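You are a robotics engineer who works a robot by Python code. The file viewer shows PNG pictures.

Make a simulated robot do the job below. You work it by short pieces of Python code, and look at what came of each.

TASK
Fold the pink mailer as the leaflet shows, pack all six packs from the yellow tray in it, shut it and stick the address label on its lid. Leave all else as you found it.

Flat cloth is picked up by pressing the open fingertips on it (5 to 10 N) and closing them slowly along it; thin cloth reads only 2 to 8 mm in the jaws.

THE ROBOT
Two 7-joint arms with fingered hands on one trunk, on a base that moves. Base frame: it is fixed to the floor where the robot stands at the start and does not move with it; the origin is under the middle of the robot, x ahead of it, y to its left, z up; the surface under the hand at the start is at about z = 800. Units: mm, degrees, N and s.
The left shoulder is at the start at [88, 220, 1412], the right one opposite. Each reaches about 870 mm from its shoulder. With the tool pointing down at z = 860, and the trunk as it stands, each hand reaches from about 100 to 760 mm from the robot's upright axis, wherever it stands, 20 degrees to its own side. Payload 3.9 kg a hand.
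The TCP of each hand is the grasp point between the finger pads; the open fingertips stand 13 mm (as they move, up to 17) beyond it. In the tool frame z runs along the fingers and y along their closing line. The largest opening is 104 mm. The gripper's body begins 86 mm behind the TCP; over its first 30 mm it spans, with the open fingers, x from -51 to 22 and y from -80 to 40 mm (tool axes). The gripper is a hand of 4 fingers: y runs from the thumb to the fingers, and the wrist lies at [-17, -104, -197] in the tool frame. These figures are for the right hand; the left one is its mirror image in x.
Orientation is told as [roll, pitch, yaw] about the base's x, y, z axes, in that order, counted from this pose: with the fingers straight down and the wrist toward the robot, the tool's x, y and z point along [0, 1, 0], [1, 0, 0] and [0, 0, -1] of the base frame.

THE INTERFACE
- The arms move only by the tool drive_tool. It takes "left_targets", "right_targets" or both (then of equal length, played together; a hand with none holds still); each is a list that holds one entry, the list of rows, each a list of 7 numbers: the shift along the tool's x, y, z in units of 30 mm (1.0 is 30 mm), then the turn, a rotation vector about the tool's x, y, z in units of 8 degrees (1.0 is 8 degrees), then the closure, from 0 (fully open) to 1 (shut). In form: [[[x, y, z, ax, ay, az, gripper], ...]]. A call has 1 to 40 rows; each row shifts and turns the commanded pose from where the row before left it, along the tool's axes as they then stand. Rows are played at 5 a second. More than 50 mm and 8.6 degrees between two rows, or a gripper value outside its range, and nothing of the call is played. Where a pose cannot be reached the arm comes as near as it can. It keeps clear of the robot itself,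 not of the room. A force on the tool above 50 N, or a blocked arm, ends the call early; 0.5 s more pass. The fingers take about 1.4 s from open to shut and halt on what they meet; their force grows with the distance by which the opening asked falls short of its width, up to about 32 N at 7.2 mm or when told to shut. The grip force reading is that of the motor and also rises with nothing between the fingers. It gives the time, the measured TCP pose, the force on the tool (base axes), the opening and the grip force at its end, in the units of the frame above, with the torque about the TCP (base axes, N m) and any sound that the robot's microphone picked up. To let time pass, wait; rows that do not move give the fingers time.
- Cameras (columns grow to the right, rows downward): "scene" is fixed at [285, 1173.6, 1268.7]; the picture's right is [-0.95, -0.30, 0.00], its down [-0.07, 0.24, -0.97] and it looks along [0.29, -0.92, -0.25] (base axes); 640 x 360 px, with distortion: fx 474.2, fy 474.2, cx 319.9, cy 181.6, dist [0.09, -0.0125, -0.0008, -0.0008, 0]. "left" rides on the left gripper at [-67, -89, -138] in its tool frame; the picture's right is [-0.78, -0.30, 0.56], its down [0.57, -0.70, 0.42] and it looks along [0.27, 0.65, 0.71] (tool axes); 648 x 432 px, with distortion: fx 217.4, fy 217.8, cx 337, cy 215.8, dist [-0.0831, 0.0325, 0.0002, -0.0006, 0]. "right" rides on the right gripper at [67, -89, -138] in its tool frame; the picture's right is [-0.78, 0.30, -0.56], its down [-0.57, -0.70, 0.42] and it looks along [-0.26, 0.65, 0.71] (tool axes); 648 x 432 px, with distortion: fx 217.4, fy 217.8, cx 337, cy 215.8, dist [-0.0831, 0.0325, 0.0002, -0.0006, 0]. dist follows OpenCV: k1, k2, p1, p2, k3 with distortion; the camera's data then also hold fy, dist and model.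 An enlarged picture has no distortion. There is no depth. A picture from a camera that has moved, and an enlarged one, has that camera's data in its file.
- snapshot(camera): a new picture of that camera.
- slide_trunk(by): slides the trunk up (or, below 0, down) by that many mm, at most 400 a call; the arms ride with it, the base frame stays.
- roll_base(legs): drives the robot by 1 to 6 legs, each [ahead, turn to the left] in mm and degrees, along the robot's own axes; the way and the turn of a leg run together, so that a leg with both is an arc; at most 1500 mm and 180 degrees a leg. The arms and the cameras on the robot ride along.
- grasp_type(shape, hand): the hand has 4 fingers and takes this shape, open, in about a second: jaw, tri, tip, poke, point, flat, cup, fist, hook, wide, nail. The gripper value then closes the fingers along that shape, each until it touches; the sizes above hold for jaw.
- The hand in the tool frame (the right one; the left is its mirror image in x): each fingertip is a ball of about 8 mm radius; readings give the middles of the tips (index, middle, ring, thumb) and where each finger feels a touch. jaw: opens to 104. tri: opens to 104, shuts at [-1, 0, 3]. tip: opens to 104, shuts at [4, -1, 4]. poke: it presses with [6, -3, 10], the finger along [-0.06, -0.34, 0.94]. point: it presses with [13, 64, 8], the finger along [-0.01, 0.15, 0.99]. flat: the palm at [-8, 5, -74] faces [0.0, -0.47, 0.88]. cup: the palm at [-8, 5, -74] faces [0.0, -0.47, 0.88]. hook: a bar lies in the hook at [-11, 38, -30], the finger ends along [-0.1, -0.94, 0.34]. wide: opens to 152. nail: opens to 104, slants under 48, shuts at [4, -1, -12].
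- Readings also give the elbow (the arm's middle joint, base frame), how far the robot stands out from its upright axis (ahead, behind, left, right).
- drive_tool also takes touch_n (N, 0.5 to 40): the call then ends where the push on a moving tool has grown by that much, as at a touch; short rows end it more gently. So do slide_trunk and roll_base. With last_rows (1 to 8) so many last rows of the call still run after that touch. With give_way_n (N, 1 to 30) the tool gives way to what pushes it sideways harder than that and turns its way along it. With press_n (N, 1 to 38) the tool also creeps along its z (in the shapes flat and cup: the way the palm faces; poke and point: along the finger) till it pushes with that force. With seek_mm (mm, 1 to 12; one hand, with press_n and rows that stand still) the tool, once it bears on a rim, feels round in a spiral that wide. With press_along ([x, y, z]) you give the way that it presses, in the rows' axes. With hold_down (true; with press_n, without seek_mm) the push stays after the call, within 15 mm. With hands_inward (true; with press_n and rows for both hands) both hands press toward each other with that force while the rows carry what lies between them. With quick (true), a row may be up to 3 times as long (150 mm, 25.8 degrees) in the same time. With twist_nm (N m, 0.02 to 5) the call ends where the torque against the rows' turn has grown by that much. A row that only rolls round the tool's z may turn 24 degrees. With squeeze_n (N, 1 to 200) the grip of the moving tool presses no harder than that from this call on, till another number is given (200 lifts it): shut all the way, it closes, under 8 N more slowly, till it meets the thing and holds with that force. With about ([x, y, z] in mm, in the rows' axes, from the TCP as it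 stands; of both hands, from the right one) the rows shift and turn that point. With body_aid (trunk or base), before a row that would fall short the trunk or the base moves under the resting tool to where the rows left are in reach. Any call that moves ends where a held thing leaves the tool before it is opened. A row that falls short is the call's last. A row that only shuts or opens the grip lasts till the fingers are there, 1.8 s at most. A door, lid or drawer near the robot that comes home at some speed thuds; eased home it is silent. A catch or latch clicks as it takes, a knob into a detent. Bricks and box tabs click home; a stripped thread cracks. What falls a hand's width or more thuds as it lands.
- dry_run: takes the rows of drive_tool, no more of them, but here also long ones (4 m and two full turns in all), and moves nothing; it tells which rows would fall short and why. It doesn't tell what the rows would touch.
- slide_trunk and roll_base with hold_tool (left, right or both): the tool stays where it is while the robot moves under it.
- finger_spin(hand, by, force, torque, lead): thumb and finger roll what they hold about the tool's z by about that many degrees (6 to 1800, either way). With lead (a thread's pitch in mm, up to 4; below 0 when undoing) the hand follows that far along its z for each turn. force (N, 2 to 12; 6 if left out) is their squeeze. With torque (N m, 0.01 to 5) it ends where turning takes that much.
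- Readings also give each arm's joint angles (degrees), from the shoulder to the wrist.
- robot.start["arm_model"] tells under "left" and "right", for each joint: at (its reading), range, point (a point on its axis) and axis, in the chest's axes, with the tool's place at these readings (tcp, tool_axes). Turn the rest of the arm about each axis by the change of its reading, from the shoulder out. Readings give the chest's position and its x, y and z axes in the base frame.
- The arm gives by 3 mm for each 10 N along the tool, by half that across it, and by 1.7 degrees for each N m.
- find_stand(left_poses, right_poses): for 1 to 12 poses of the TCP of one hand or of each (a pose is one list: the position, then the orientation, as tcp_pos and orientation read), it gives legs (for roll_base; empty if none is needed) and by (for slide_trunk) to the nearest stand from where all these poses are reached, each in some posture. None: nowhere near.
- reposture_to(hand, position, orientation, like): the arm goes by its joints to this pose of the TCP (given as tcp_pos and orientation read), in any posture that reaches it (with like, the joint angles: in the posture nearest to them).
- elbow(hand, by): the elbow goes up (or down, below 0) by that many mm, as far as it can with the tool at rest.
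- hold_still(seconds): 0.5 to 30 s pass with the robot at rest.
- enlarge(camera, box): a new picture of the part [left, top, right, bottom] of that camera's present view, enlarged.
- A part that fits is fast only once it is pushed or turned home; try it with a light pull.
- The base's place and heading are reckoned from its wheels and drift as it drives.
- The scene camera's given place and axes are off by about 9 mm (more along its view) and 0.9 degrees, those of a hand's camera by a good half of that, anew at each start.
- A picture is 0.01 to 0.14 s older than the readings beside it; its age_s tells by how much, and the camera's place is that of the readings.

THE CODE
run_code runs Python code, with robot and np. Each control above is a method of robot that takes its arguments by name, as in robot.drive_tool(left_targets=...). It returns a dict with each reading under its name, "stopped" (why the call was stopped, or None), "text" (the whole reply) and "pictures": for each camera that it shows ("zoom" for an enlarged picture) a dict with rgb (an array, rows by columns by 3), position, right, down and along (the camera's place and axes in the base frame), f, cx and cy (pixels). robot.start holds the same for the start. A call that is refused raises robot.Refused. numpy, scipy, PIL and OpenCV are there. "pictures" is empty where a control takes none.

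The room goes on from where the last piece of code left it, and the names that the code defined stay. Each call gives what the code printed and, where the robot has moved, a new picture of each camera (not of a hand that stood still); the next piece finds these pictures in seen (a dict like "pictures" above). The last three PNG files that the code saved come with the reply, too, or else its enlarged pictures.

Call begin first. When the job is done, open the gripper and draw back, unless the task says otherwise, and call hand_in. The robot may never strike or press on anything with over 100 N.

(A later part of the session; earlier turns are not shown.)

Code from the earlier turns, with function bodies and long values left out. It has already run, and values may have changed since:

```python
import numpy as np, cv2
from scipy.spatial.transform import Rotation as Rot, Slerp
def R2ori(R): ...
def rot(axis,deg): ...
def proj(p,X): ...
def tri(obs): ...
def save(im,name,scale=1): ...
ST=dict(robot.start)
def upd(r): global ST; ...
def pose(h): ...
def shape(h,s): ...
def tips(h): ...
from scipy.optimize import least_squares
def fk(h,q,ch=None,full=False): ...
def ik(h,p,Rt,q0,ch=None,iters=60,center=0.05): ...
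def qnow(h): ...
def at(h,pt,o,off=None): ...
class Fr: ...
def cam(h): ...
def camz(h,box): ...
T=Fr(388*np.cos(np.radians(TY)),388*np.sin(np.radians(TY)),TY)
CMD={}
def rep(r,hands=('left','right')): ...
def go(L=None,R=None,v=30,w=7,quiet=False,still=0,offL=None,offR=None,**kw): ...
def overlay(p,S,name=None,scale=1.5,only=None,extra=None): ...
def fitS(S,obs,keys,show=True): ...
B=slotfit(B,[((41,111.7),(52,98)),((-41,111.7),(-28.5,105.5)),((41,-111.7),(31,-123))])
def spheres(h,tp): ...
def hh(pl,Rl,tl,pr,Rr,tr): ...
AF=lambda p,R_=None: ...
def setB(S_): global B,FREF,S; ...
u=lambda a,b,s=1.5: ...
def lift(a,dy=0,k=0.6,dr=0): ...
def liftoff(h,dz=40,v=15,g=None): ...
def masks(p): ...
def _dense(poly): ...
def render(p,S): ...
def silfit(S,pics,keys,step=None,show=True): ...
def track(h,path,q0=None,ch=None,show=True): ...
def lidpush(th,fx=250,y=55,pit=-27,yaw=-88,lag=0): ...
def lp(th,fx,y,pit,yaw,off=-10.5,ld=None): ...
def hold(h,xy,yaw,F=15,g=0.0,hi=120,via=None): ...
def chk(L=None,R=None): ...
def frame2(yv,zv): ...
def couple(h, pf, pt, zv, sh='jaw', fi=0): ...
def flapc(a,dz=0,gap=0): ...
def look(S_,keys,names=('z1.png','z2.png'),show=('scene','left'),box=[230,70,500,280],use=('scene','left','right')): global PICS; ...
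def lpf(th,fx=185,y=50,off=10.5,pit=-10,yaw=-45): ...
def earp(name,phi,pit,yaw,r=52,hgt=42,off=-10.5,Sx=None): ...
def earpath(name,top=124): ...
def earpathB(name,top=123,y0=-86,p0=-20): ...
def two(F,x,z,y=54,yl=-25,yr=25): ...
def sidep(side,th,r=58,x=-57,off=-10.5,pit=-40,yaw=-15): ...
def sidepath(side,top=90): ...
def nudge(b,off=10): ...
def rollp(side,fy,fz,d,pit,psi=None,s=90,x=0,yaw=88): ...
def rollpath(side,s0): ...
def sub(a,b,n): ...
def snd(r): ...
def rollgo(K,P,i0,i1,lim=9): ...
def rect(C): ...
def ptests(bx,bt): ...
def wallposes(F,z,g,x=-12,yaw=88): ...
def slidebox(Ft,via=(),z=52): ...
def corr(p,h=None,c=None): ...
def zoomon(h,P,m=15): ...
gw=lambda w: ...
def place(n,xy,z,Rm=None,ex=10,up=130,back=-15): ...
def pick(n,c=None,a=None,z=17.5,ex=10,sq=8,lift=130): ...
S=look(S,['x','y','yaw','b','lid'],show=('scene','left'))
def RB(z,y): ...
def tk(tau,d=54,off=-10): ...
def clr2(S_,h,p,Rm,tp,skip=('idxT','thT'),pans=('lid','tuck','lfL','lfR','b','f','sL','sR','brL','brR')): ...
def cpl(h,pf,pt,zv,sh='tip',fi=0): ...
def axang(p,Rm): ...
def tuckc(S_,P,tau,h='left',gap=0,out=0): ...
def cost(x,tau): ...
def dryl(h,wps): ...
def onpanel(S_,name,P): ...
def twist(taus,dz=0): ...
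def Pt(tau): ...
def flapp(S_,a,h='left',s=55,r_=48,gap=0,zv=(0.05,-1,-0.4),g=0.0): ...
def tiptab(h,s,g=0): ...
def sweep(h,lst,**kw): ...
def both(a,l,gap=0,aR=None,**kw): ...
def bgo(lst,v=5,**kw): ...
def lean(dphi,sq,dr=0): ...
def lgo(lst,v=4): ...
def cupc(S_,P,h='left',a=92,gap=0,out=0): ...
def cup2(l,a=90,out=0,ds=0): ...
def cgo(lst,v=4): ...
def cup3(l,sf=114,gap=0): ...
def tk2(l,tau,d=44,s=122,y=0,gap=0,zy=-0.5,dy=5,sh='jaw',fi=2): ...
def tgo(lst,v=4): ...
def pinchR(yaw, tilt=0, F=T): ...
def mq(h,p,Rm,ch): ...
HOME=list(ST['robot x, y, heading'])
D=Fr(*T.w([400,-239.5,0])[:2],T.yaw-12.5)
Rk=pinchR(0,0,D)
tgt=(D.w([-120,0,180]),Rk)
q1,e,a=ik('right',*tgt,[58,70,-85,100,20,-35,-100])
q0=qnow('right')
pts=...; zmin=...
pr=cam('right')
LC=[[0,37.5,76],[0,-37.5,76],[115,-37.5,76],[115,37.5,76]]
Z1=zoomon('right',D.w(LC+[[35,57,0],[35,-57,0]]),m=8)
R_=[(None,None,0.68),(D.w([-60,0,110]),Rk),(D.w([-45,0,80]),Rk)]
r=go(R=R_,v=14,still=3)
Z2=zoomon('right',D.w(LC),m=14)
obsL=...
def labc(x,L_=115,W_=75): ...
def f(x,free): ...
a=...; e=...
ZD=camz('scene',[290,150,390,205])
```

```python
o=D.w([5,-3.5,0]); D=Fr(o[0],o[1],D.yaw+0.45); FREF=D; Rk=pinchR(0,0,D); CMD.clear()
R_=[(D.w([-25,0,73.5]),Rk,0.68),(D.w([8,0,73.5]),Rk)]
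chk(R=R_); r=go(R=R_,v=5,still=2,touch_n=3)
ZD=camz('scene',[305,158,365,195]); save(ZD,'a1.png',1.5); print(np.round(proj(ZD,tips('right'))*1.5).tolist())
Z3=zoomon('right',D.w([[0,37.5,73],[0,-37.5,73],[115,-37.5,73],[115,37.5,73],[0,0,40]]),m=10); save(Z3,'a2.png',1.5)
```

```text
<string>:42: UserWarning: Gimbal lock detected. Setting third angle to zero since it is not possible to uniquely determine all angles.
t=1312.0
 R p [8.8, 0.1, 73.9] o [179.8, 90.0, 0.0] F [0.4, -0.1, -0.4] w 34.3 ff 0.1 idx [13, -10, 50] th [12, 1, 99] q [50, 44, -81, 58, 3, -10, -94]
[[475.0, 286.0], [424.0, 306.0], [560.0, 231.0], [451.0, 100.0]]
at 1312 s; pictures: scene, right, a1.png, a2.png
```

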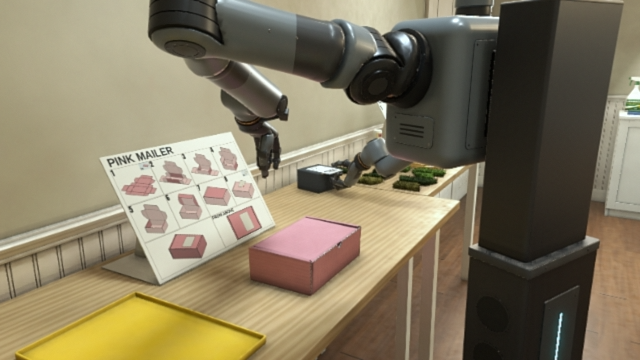

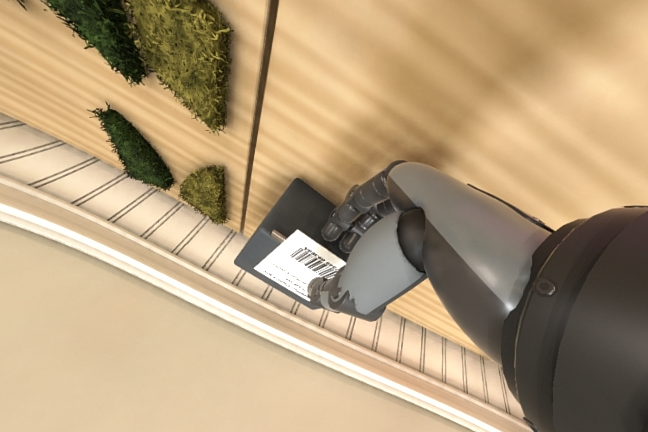

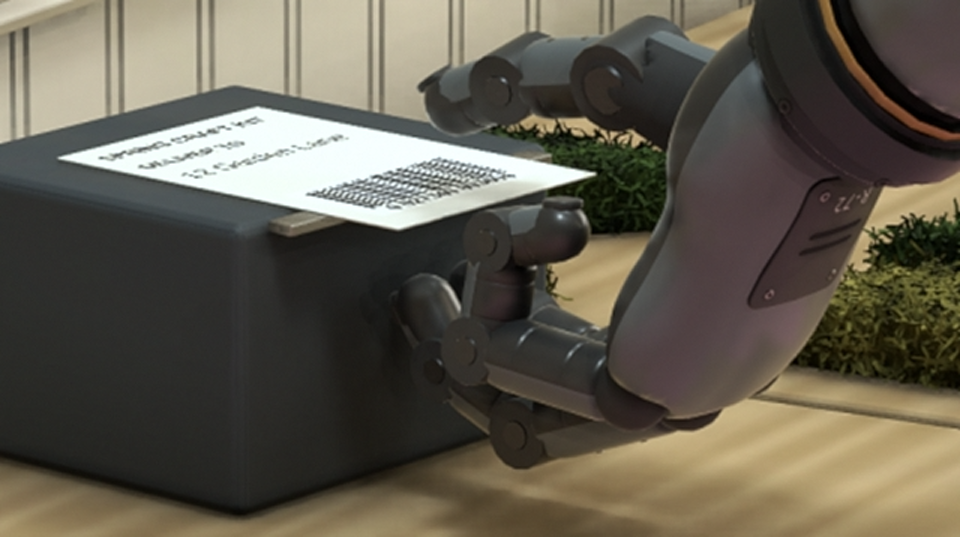

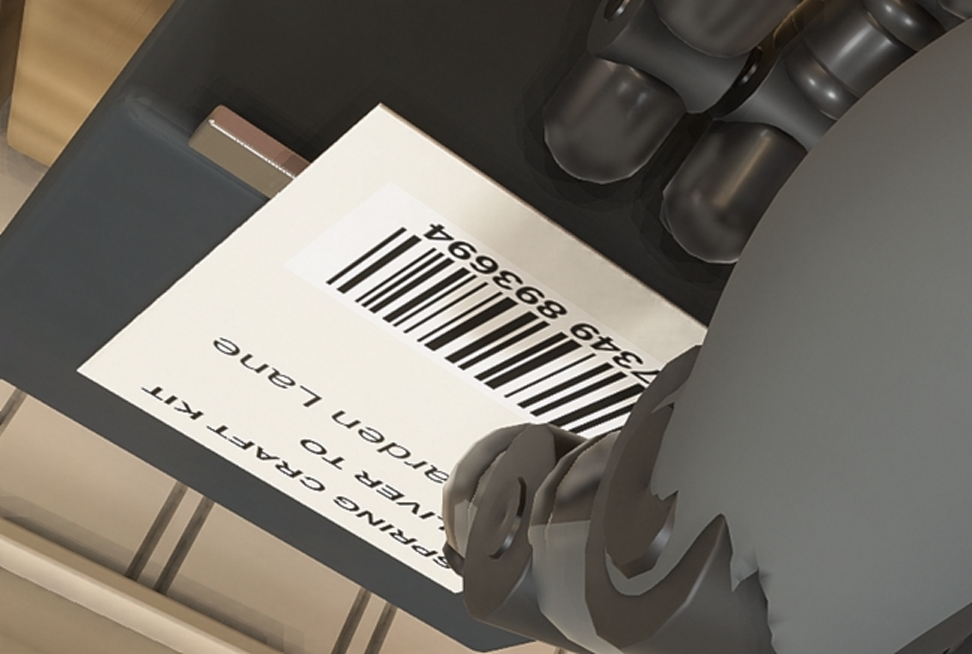

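```python
r=go(R=[(D.w([8,0,74.7]),Rk,0.68)],still=1,quiet=True)
r=go(R=[(None,None,0.88)],still=2,squeeze_n=10)
r=go(R=[(None,None,1.0)],still=4,squeeze_n=10)
r=upd(robot.hold_still(seconds=1)); print(np.round(np.array(r['right_ft_force'])@D.R,1),r['right_torque'])
ZD=camz('scene',[305,158,365,195]); save(ZD,'a1.png',1.5)
Z3=zoomon('right',D.w([[0,37.5,73],[0,-37.5,73],[115,-37.5,73],[115,37.5,73],[0,0,40]]),m=10); save(Z3,'a2.png',1.5)
```

```text
t=1314.3
 R p [9.8, 0.3, 74.5] o [49.3, 89.8, -130.5] F [0.7, -0.1, 0.2] w 10.9 ff 0.1 idx [14, -8, 61] th [13, 0, 89] q [50, 45, -82, 58, 3, -10, -94]
t=1316.0
 R p [10.4, 0.1, 75.7] o [50.0, 89.8, -130.0] F [2.4, -0.1, 2.0] w 0.0 ff 10.1 idx [14, -7, 71] th [12, 0, 83] q [50, 44, -82, 58, 4, -10, -94]
  * right_touch: [[7.2, -0.4, 3.5], [-11.3, -0.4, 3.0], -, [-1.0, -1.1, 1.8]]
  !! right off by 2.6 mm 0.2 deg [2.4 0.1 1. ]
[ 2.5 -0.7  1.5] [0.02, 0.0, 0.02]
at 1317 s; pictures: scene, right, a1.png, a2.png
```

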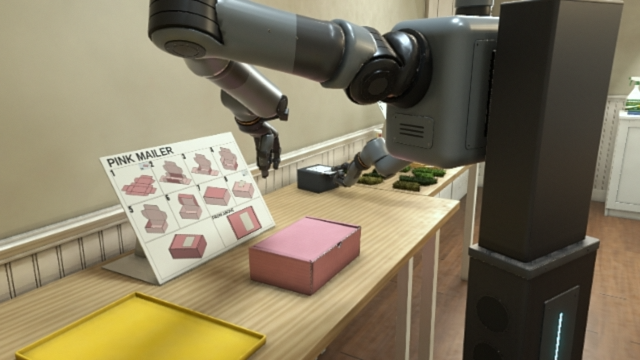

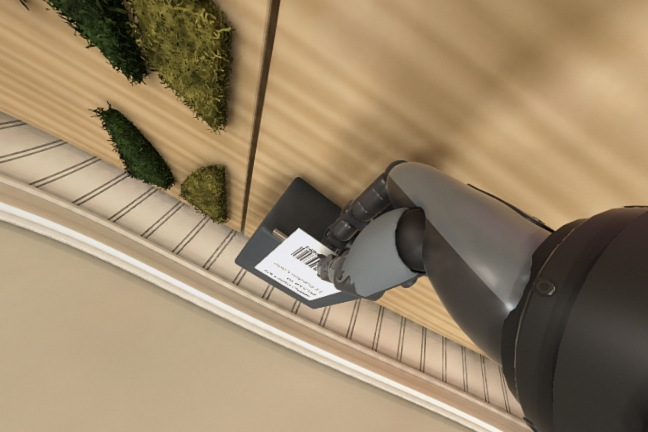

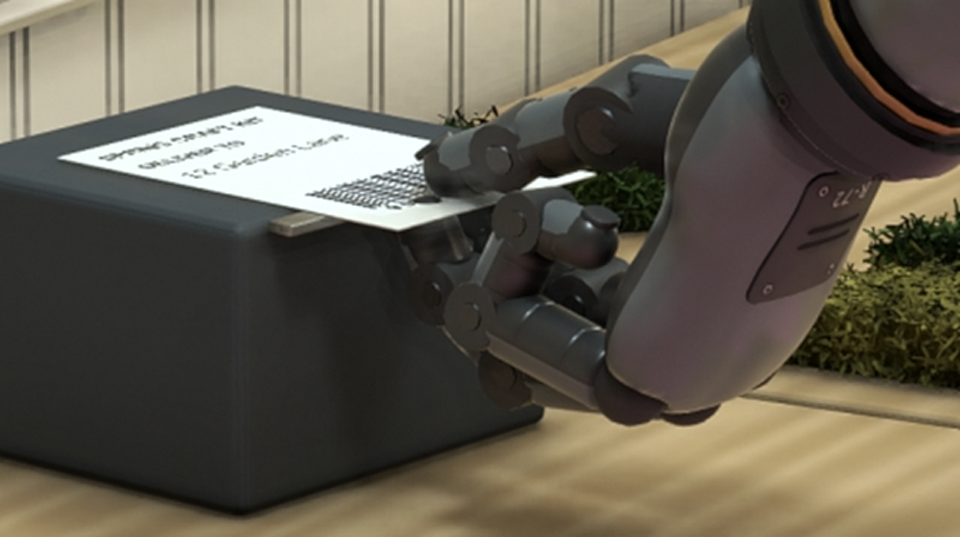

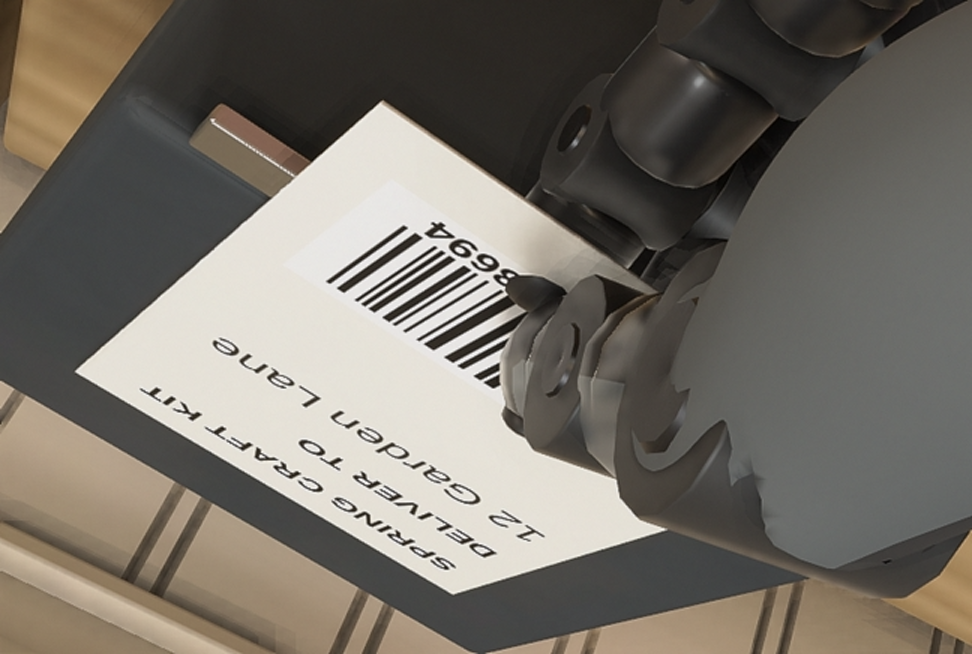

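```python
CMD.clear(); p0=D.l(pose('right')[0])
for dx,dz in ((-3,0.3),(-8,1),(-20,2)):
    r=go(R=[(D.w(p0+[dx,0,dz]),Rk,1.0)],v=1.5,still=2,touch_n=8,quiet=2)
    print(dx,np.round(D.l(pose('right')[0]),1),np.round(np.array(r['right_ft_force'])@D.R,1),r['right_finger_force'],r['stopped'],[s for s in snd(r) if s.strip()])
    if r['stopped']: break
ZD=camz('scene',[295,153,375,200]); save(ZD,'a1.png',1.5)
Z3=camz('right',[235,195,375,320]); save(Z3,'a2.png',1.5)
```

```text
-3 [ 7.9 -0.8 73.9] [ 6.4 -1.   0.9] 9.7 None []
-8 [ 1.4  0.  77.1] [-0.1 -0.3 -0.2] 10.0 None []
-20 [-10.5   0.3  78.5] [-0.3 -1.2  0.3] 10.2 None []
at 1322 s; pictures: scene, right, a1.png, a2.png
```

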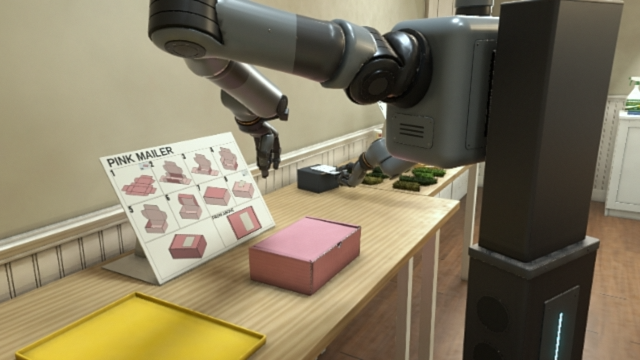

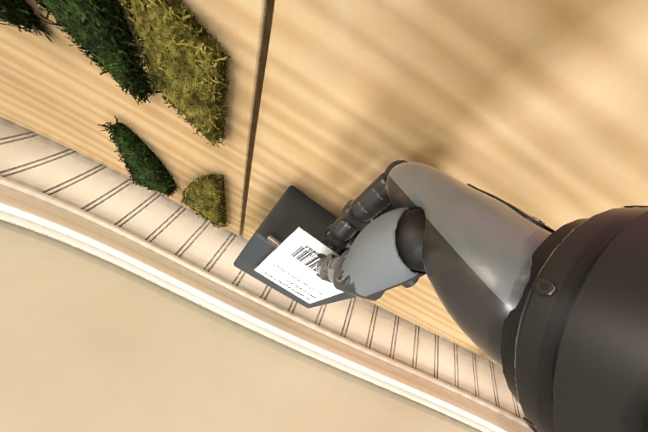

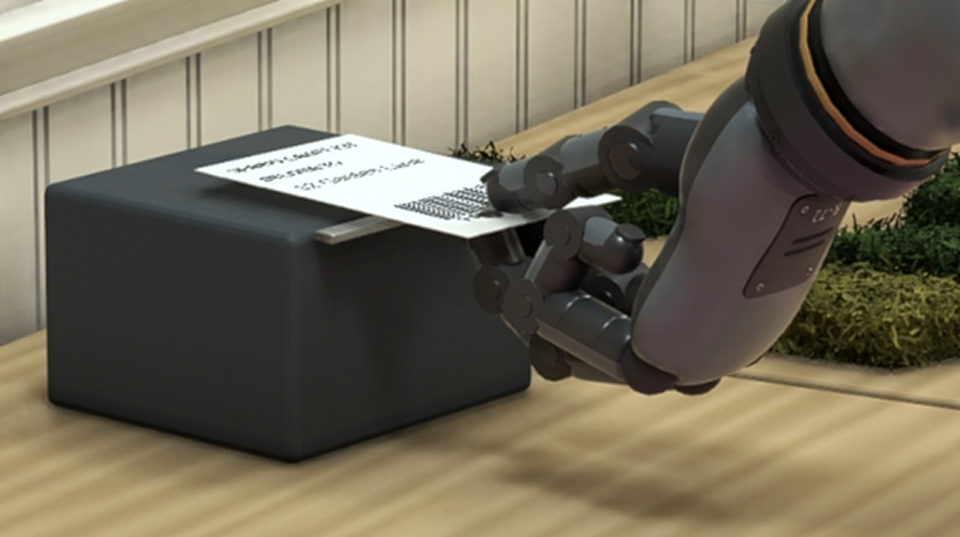

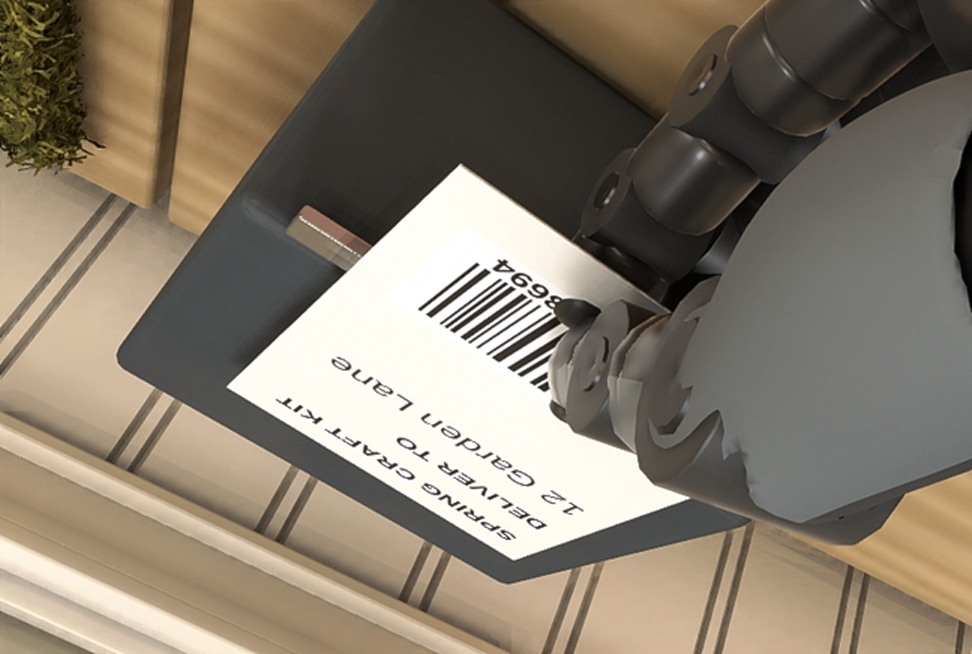

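```python
R_=[(D.w([-30,0,100]),Rk,1.0),(D.w([-190,10,180]),Rk,1.0)]
chk(R=R_); r=go(R=R_,v=14,still=2)
Z3=camz('right',[235,195,375,320]); save(Z3,'a2.png',1.5)
r=upd(robot.roll_base(legs=[[-90,0],[0,24.5]])); CMD.clear(); FREF=B; rep(r); print(ST['robot x, y, heading'],HOME)
```

```text
t=1325.9
 R p [-190.6, 11.1, 180.9] o [-115.8, 89.8, 64.2] F [0.4, 1.1, -0.6] w 0.0 ff 10.0 idx [-187, 4, 175] th [-189, 11, 188] q [33, 88, -73, 119, -10, -26, -81]
  * right_touch: [[7.5, 0.5, 4.1], [-11.4, -1.5, 1.9], -, [-0.6, -1.0, 3.5]]
t=1328.8
 L p [1.7, 213.1, 213.2] o [-0.1, -5.0, -45.1] F [-0.5, 0.4, 0.1] w 44.3 ff 0.0 idx [16, 186, 211] th [-20, 234, 207] q [36, 105, -54, 143, 71, -26, 18]
 R p [141.3, -275.9, 179.2] o [-118.1, 89.7, 74.7] F [-0.6, -0.3, -0.6] w 0.0 ff 10.0 idx [146, -282, 173] th [143, -276, 187] q [33, 88, -73, 119, -11, -26, -81]
  * right_touch: [[7.8, -0.8, 3.5], [-10.5, -2.3, 2.1], -, [0.0, -1.3, 3.0]]
[183.6, 320.6, -12.4] [178.2, 322.3, -12.3]
at 1329 s; pictures: scene, right, left, a2.png
```

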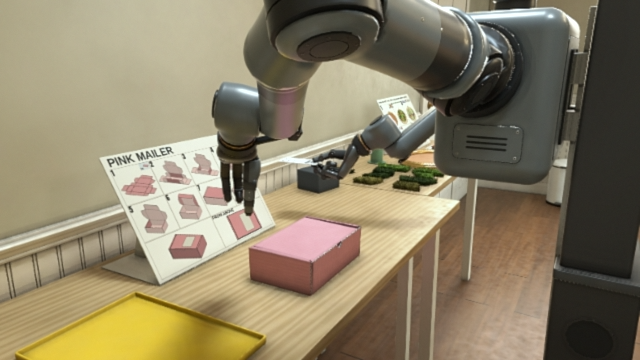

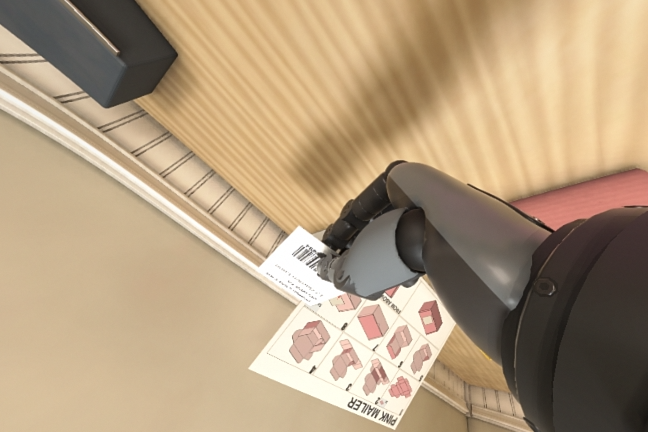

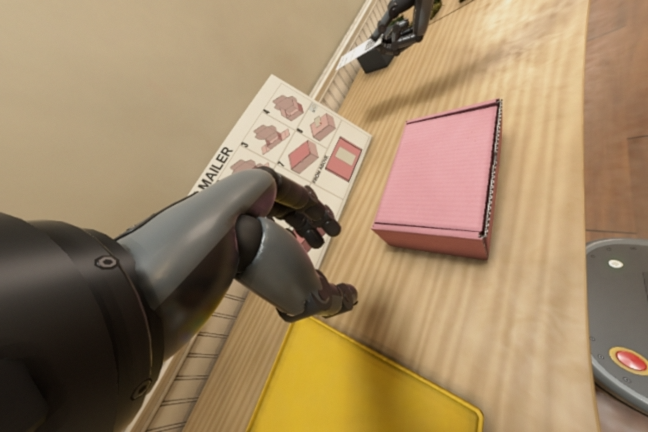

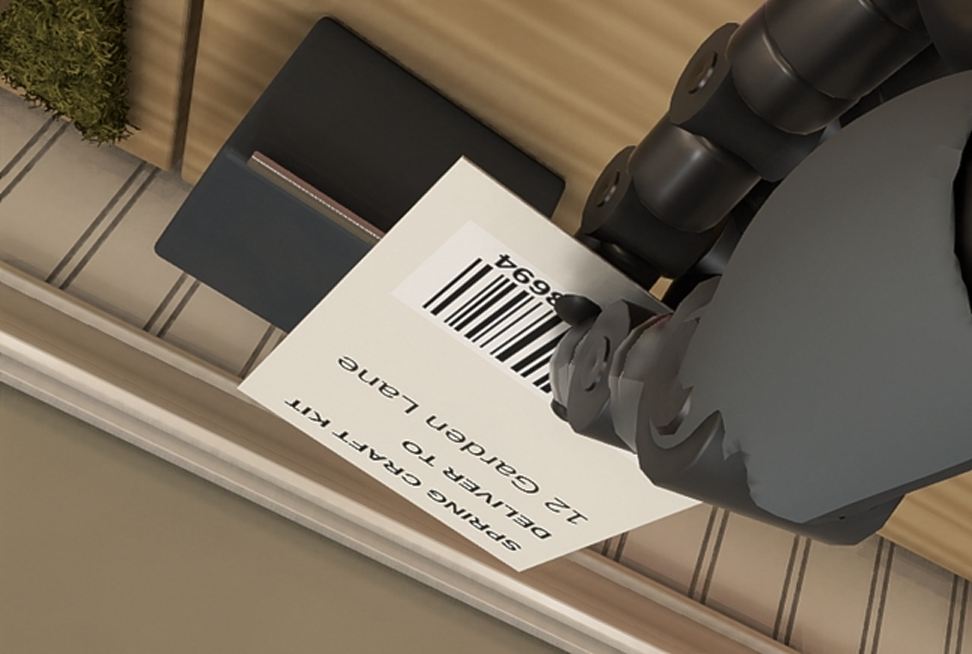

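```python
r=upd(robot.slide_trunk(by=100,hold_tool='both')); CMD.clear()
Sc=dict(S,b=90,lid=91.5,tuck=88,lfL=90,lfR=90,f=87)
pl=cam('left'); S2=silfit(Sc,[pl],['x','y','yaw']); overlay(pl,S2,'a1.png'); print(S['x'],S['y'],S['yaw']); setB(S2)
Rq=pinchR(0,27,B)
R_=[(B.w([20,-170,190]),pinchR(0,12,B),1.0),(B.w([-36,-20,150]),Rq,1.0)]
chk(R=R_+[(B.w([-36,-20,108]),Rq),(B.w([-80,-20,108]),Rq)])
print(hh(*pose('left'),ST['left_fingertips'],R_[-1][0],Rq,ST['right_fingertips']))
r=go(R=R_,v=16,w=5,still=2)
ZS=camz('scene',[245,165,375,270]); save(ZS,'a2.png',1.5)
```

```text
{'x': 616.3, 'y': 210.2, 'yaw': -10.5}
617.4397758767979 213.90109045634145 -12.279833356156749
(183, 'cam', 'wrist')
t=1335.8
 R p [-35.5, -20.4, 150.6] o [-0.3, 63.2, 180.0] F [-0.1, 0.1, 0.7] w 0.0 ff 10.1 idx [-35, -27, 143] th [-31, -20, 157] q [33, 39, -86, 124, 8, -86, -86]
  * right_touch: [[6.1, -0.1, 3.0], [-10.5, -1.1, 2.1], -, [0.2, -1.0, 3.0]]
at 1336 s; pictures: scene, right, a1.png, a2.png
```

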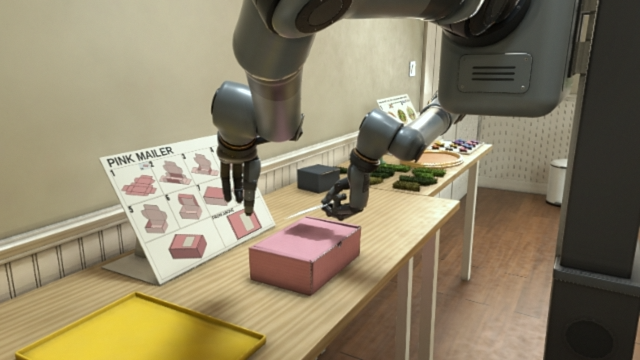

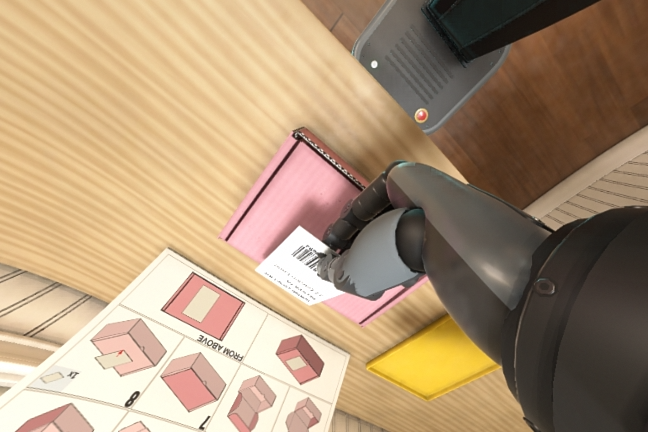

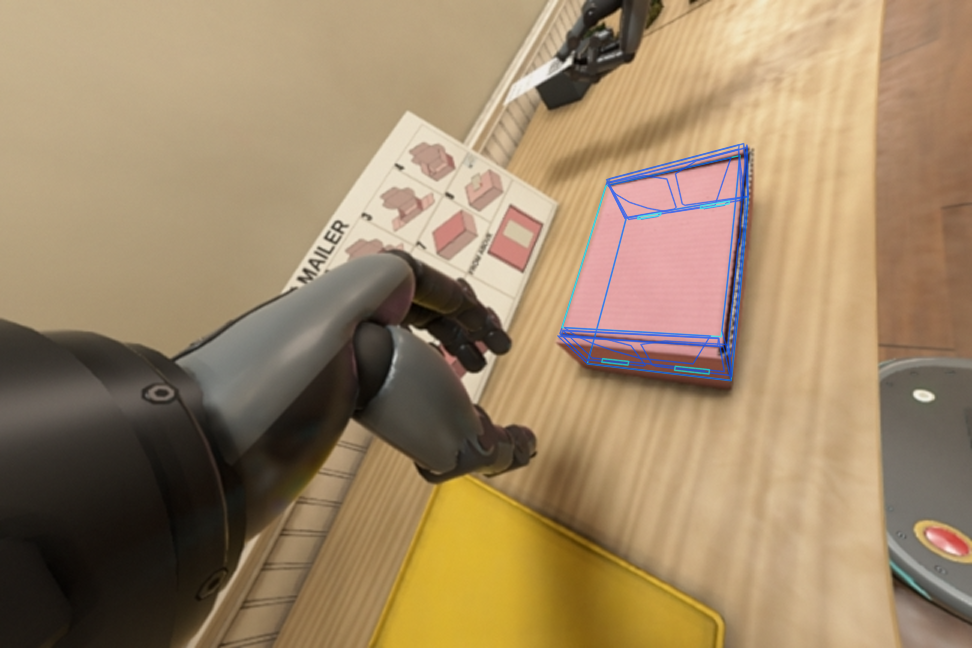

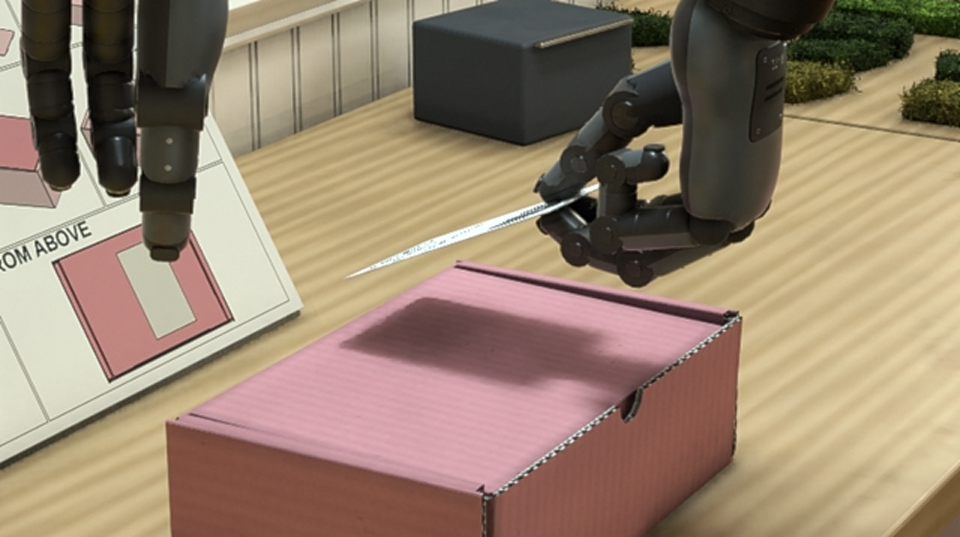

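```python
BC=B.w([[77,119,78],[77,-119,78],[-79,-119,78],[-79,119,78],[-45,-60,155],[65,20,120]])
ZR=camz('right',[205,115,445,335]); save(ZR,'a1.png',2)
ZL=zoomon('left',BC,m=12); save(ZL,'a2.png',2)
ZR2=camz('right',[240,210,360,315]); save(ZR2,'a3.png',1.5)
```

```text
at 1336 s; pictures: a1.png, a2.png, a3.png
```

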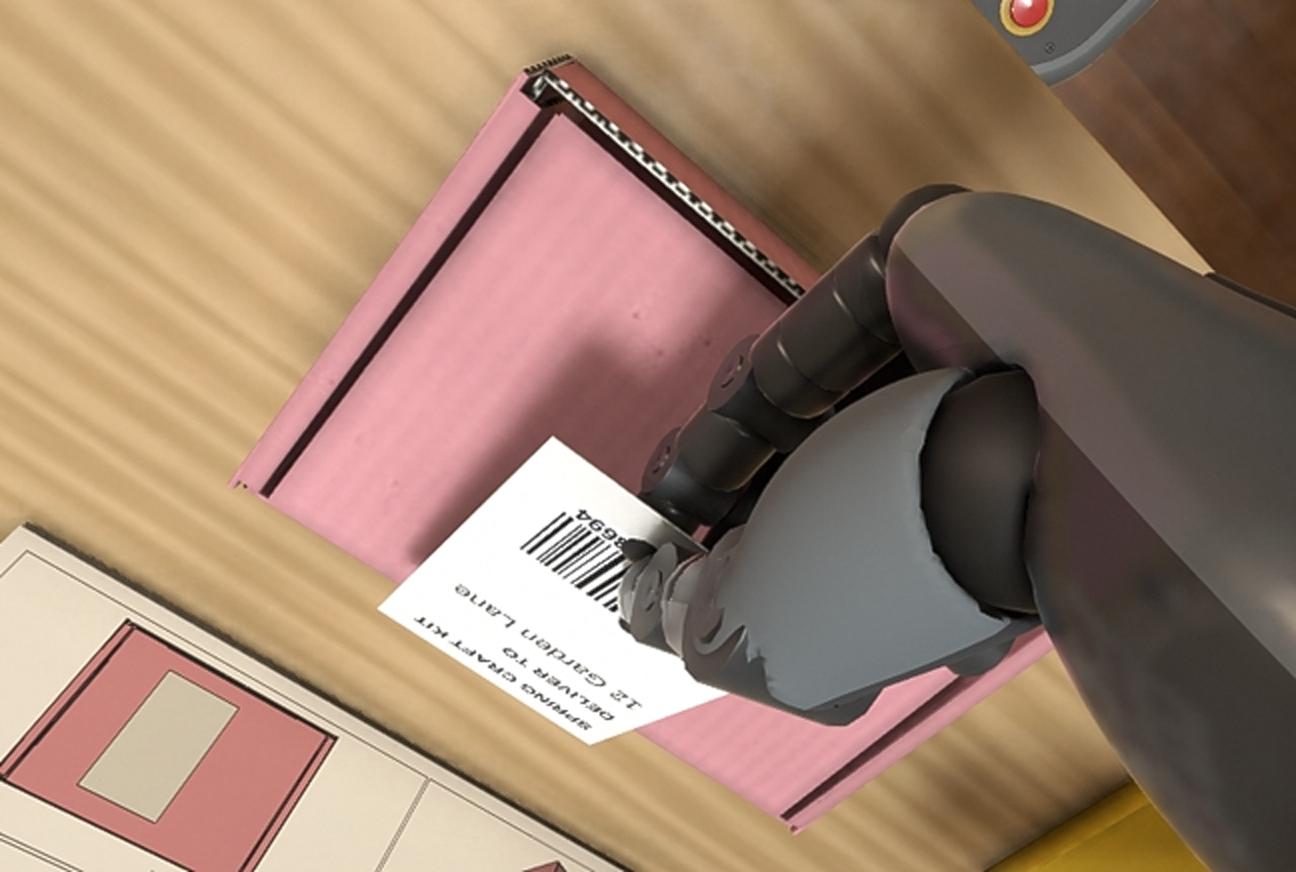

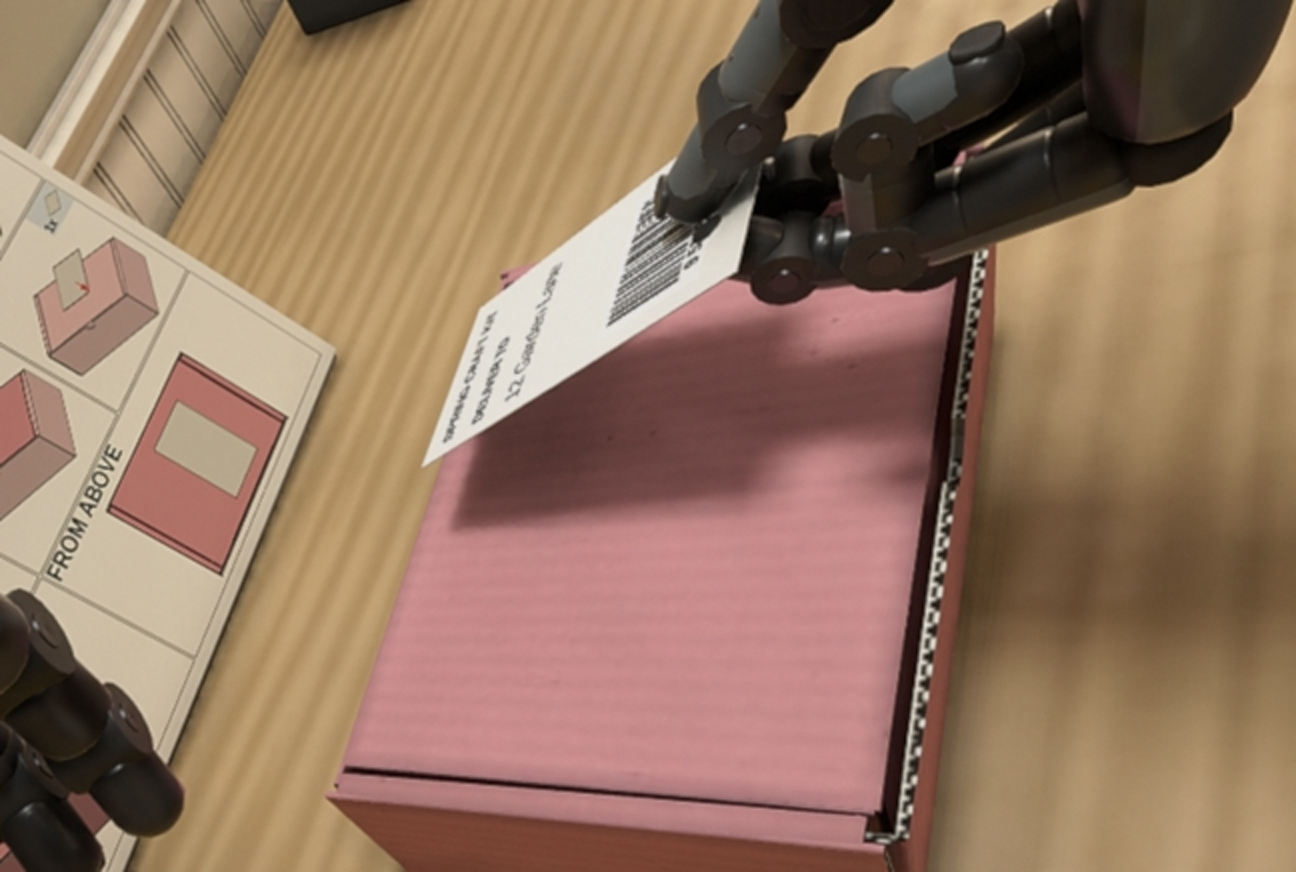

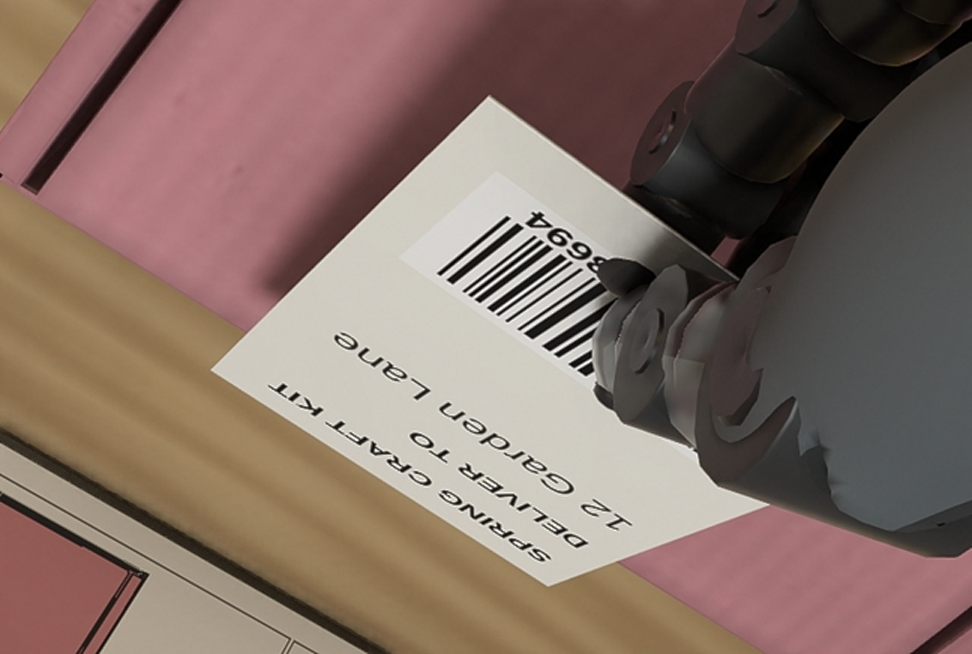

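```python
u2=lambda a,b:u(a,b,2)
obs=[(ZR,'sR',(77,-192.5),u2(232,486),-1.5),(ZR,'sL',(77,192.5),u2(795,833),-1.5),(ZR,'sR',(-77,-192.5),u2(523,72),-1.5),(ZR,'lid',(300,-106.5),u2(560,113),-1.5),(ZR,'lid',(150,-106.5),u2(268,499),-1.5),(ZR,'lid',(150,106.5),u2(783,817),-1.5),
     (ZL,'sL',(77,192.5),u2(329,797),-1.5),(ZL,'sR',(77,-192.5),u2(501,275),-1.5),(ZL,'sL',(-77,192.5),u2(884,848),-1.5),(ZL,'lid',(300,106.5),u2(875,811),-1.5),(ZL,'lid',(150,106.5),u2(345,766),-1.5)]
SR_=fitS(S,obs[:6],['x','y','yaw']); SL_=fitS(S,obs[6:],['x','y','yaw']); S2=fitS(S,obs,['x','y','yaw','b'])
setB(S2)
LCN=np.array([[-57.5,37.5,0],[-57.5,-37.5,0],[57.5,-37.5,0],[57.5,37.5,0]])  # near-left, near-right, far-right, far-left
def fitlab(ob,x0,show=True):
    def C_(x): return B.w(LCN@Rot.from_euler('xyz',x[3:6],degrees=True).as_matrix().T+x[:3])
    def f(x):
        C=C_(x); return np.concatenate([(proj(p,C[i])[0]-np.array(uv).ravel())*np.linalg.norm(C[i]-p['position'])/p['f'] for p,i,uv in ob])
    s=least_squares(f,x0)
    if show: print(np.round(s.x,1),'res',np.round(np.linalg.norm(s.fun.reshape(-1,2),axis=1),1),np.round(B.l(C_(s.x)),1).tolist())
    return s.x
oR=[(ZR2,1,u(489,96)),(ZR2,2,u(212,371)),(ZR2,3,u(549,586))]; oL=[(ZL,3,u2(423,466)),(ZL,2,u2(481,308)),(ZL,0,u2(741,270))]
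x0=[10,-20,135,0,20,0]
fitlab(oR,x0); XL=fitlab(oR+oL,x0)
print(np.round(B.l(pose('right')[0]),1))
```

```text
{'x': 614.1, 'y': 218.7, 'yaw': -11.4} res mm [1.2 2.9 1.2 0.4 2.  1.9]
{'x': 614.9, 'y': 218.4, 'yaw': -11.1} res mm [0.7 0.9 1.1 1.1 1.7]
{'x': 614.7, 'y': 218.4, 'yaw': -11.3, 'b': 90.5} res mm [1.2 2.7 1.  0.7 2.  1.7 0.7 1.2 1.4 1.8 1.3]
[  8.  -28.9 131.6   3.4  24.9   2.4] res [0. 0. 0.] [[-44.8, 6.4, 157.8], [-43.5, -68.5, 153.8], [60.7, -64.1, 105.3], [59.4, 10.7, 109.3]]
[  7.4 -28.8 131.6   2.7  24.6   1.9] res [0.9 0.4 0.4 0.6 0.5 0.7] [[-45.3, 7.0, 157.2], [-44.4, -68.0, 154.0], [60.1, -64.6, 106.0], [59.2, 10.4, 109.3]]
[-32.  -28.7 150.6]
at 1336 s; pictures: none, as the robot has not moved
```

```python
def handfor(X,far,pitch):
    Rc=B.R@Rot.from_euler('xyz',X[3:6],degrees=True).as_matrix(); pc=B.w(X[:3]); p,Rm=pose('right')
    Rd=B.R@Rot.from_euler('xyz',[0,pitch,0],degrees=True).as_matrix(); pd=B.w(far)-Rd@[57.5,0,0]
    return pd+Rd@Rc.T@(p-pc),Rd@Rc.T@Rm
CMD.clear()
hp,hR=handfor(XL,[58,-20,85],22.5); print(np.round(B.l(hp),1))
chk(R=[(hp,hR,1.0)]); r=go(R=[(hp,hR,1.0)],v=5,w=2,still=2)
shape('left','point'); CMD.pop('left',None)
Rl=B.Rw([0,0,-82]); tpL=np.array(ST['left_fingertips'])
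L=[(at('left',B.w([60,60,170]),Rl,tpL[0])[0],Rl,0.0),(at('left',B.w([50,-20,125]),Rl,tpL[0])[0],Rl,0.0)]
pfin=at('left',B.w([50,-20,90]),Rl,tpL[0])[0]
print(hh(pfin,Rl,tpL,*pose('right'),ST['right_fingertips']))
chk(L=L+[(pfin,Rl)]); r=go(L=L,v=20,w=7,still=2)
ZR=camz('right',[190,105,450,345]); save(ZR,'a1.png',2)
ZL=zoomon('left',B.w([[77,60,78],[77,-119,78],[-79,-119,78],[-79,60,78],[-45,-60,125],[-45,20,125]]),m=10); save(ZL,'a2.png',2)
ZS=camz('scene',[260,180,375,270]); save(ZS,'a3.png',1.5)
```

```text
[-35.2 -18.6 124.4]
t=1337.4
 R p [-36.6, -18.0, 123.8] o [6.1, 65.0, -174.4] F [-0.3, 0.9, -0.2] w 0.0 ff 10.1 idx [-36, -25, 117] th [-32, -18, 130] q [32, 34, -89, 117, 4, -87, -84]
  * right_touch: [[7.1, -0.8, 2.6], [-11.1, -1.2, 2.1], -, [-0.2, -0.7, 2.4]]
(60, 'thT', 'thT')
t=1341.9
 L p [53.1, 47.4, 124.5] o [0.1, 0.1, -82.1] F [0.5, 0.0, -0.5] w 0.1 ff 0.1 idx [49, -17, 124] th [40, 15, 151] q [51, 51, -77, 103, 79, -38, -25]
  * right_touch: [[7.8, 0.0, 4.1], [-11.5, -0.9, 1.7], -, [-0.3, -0.7, 2.8]]
at 1342 s; pictures: scene, right, left, a1.png, a2.png, a3.png
```

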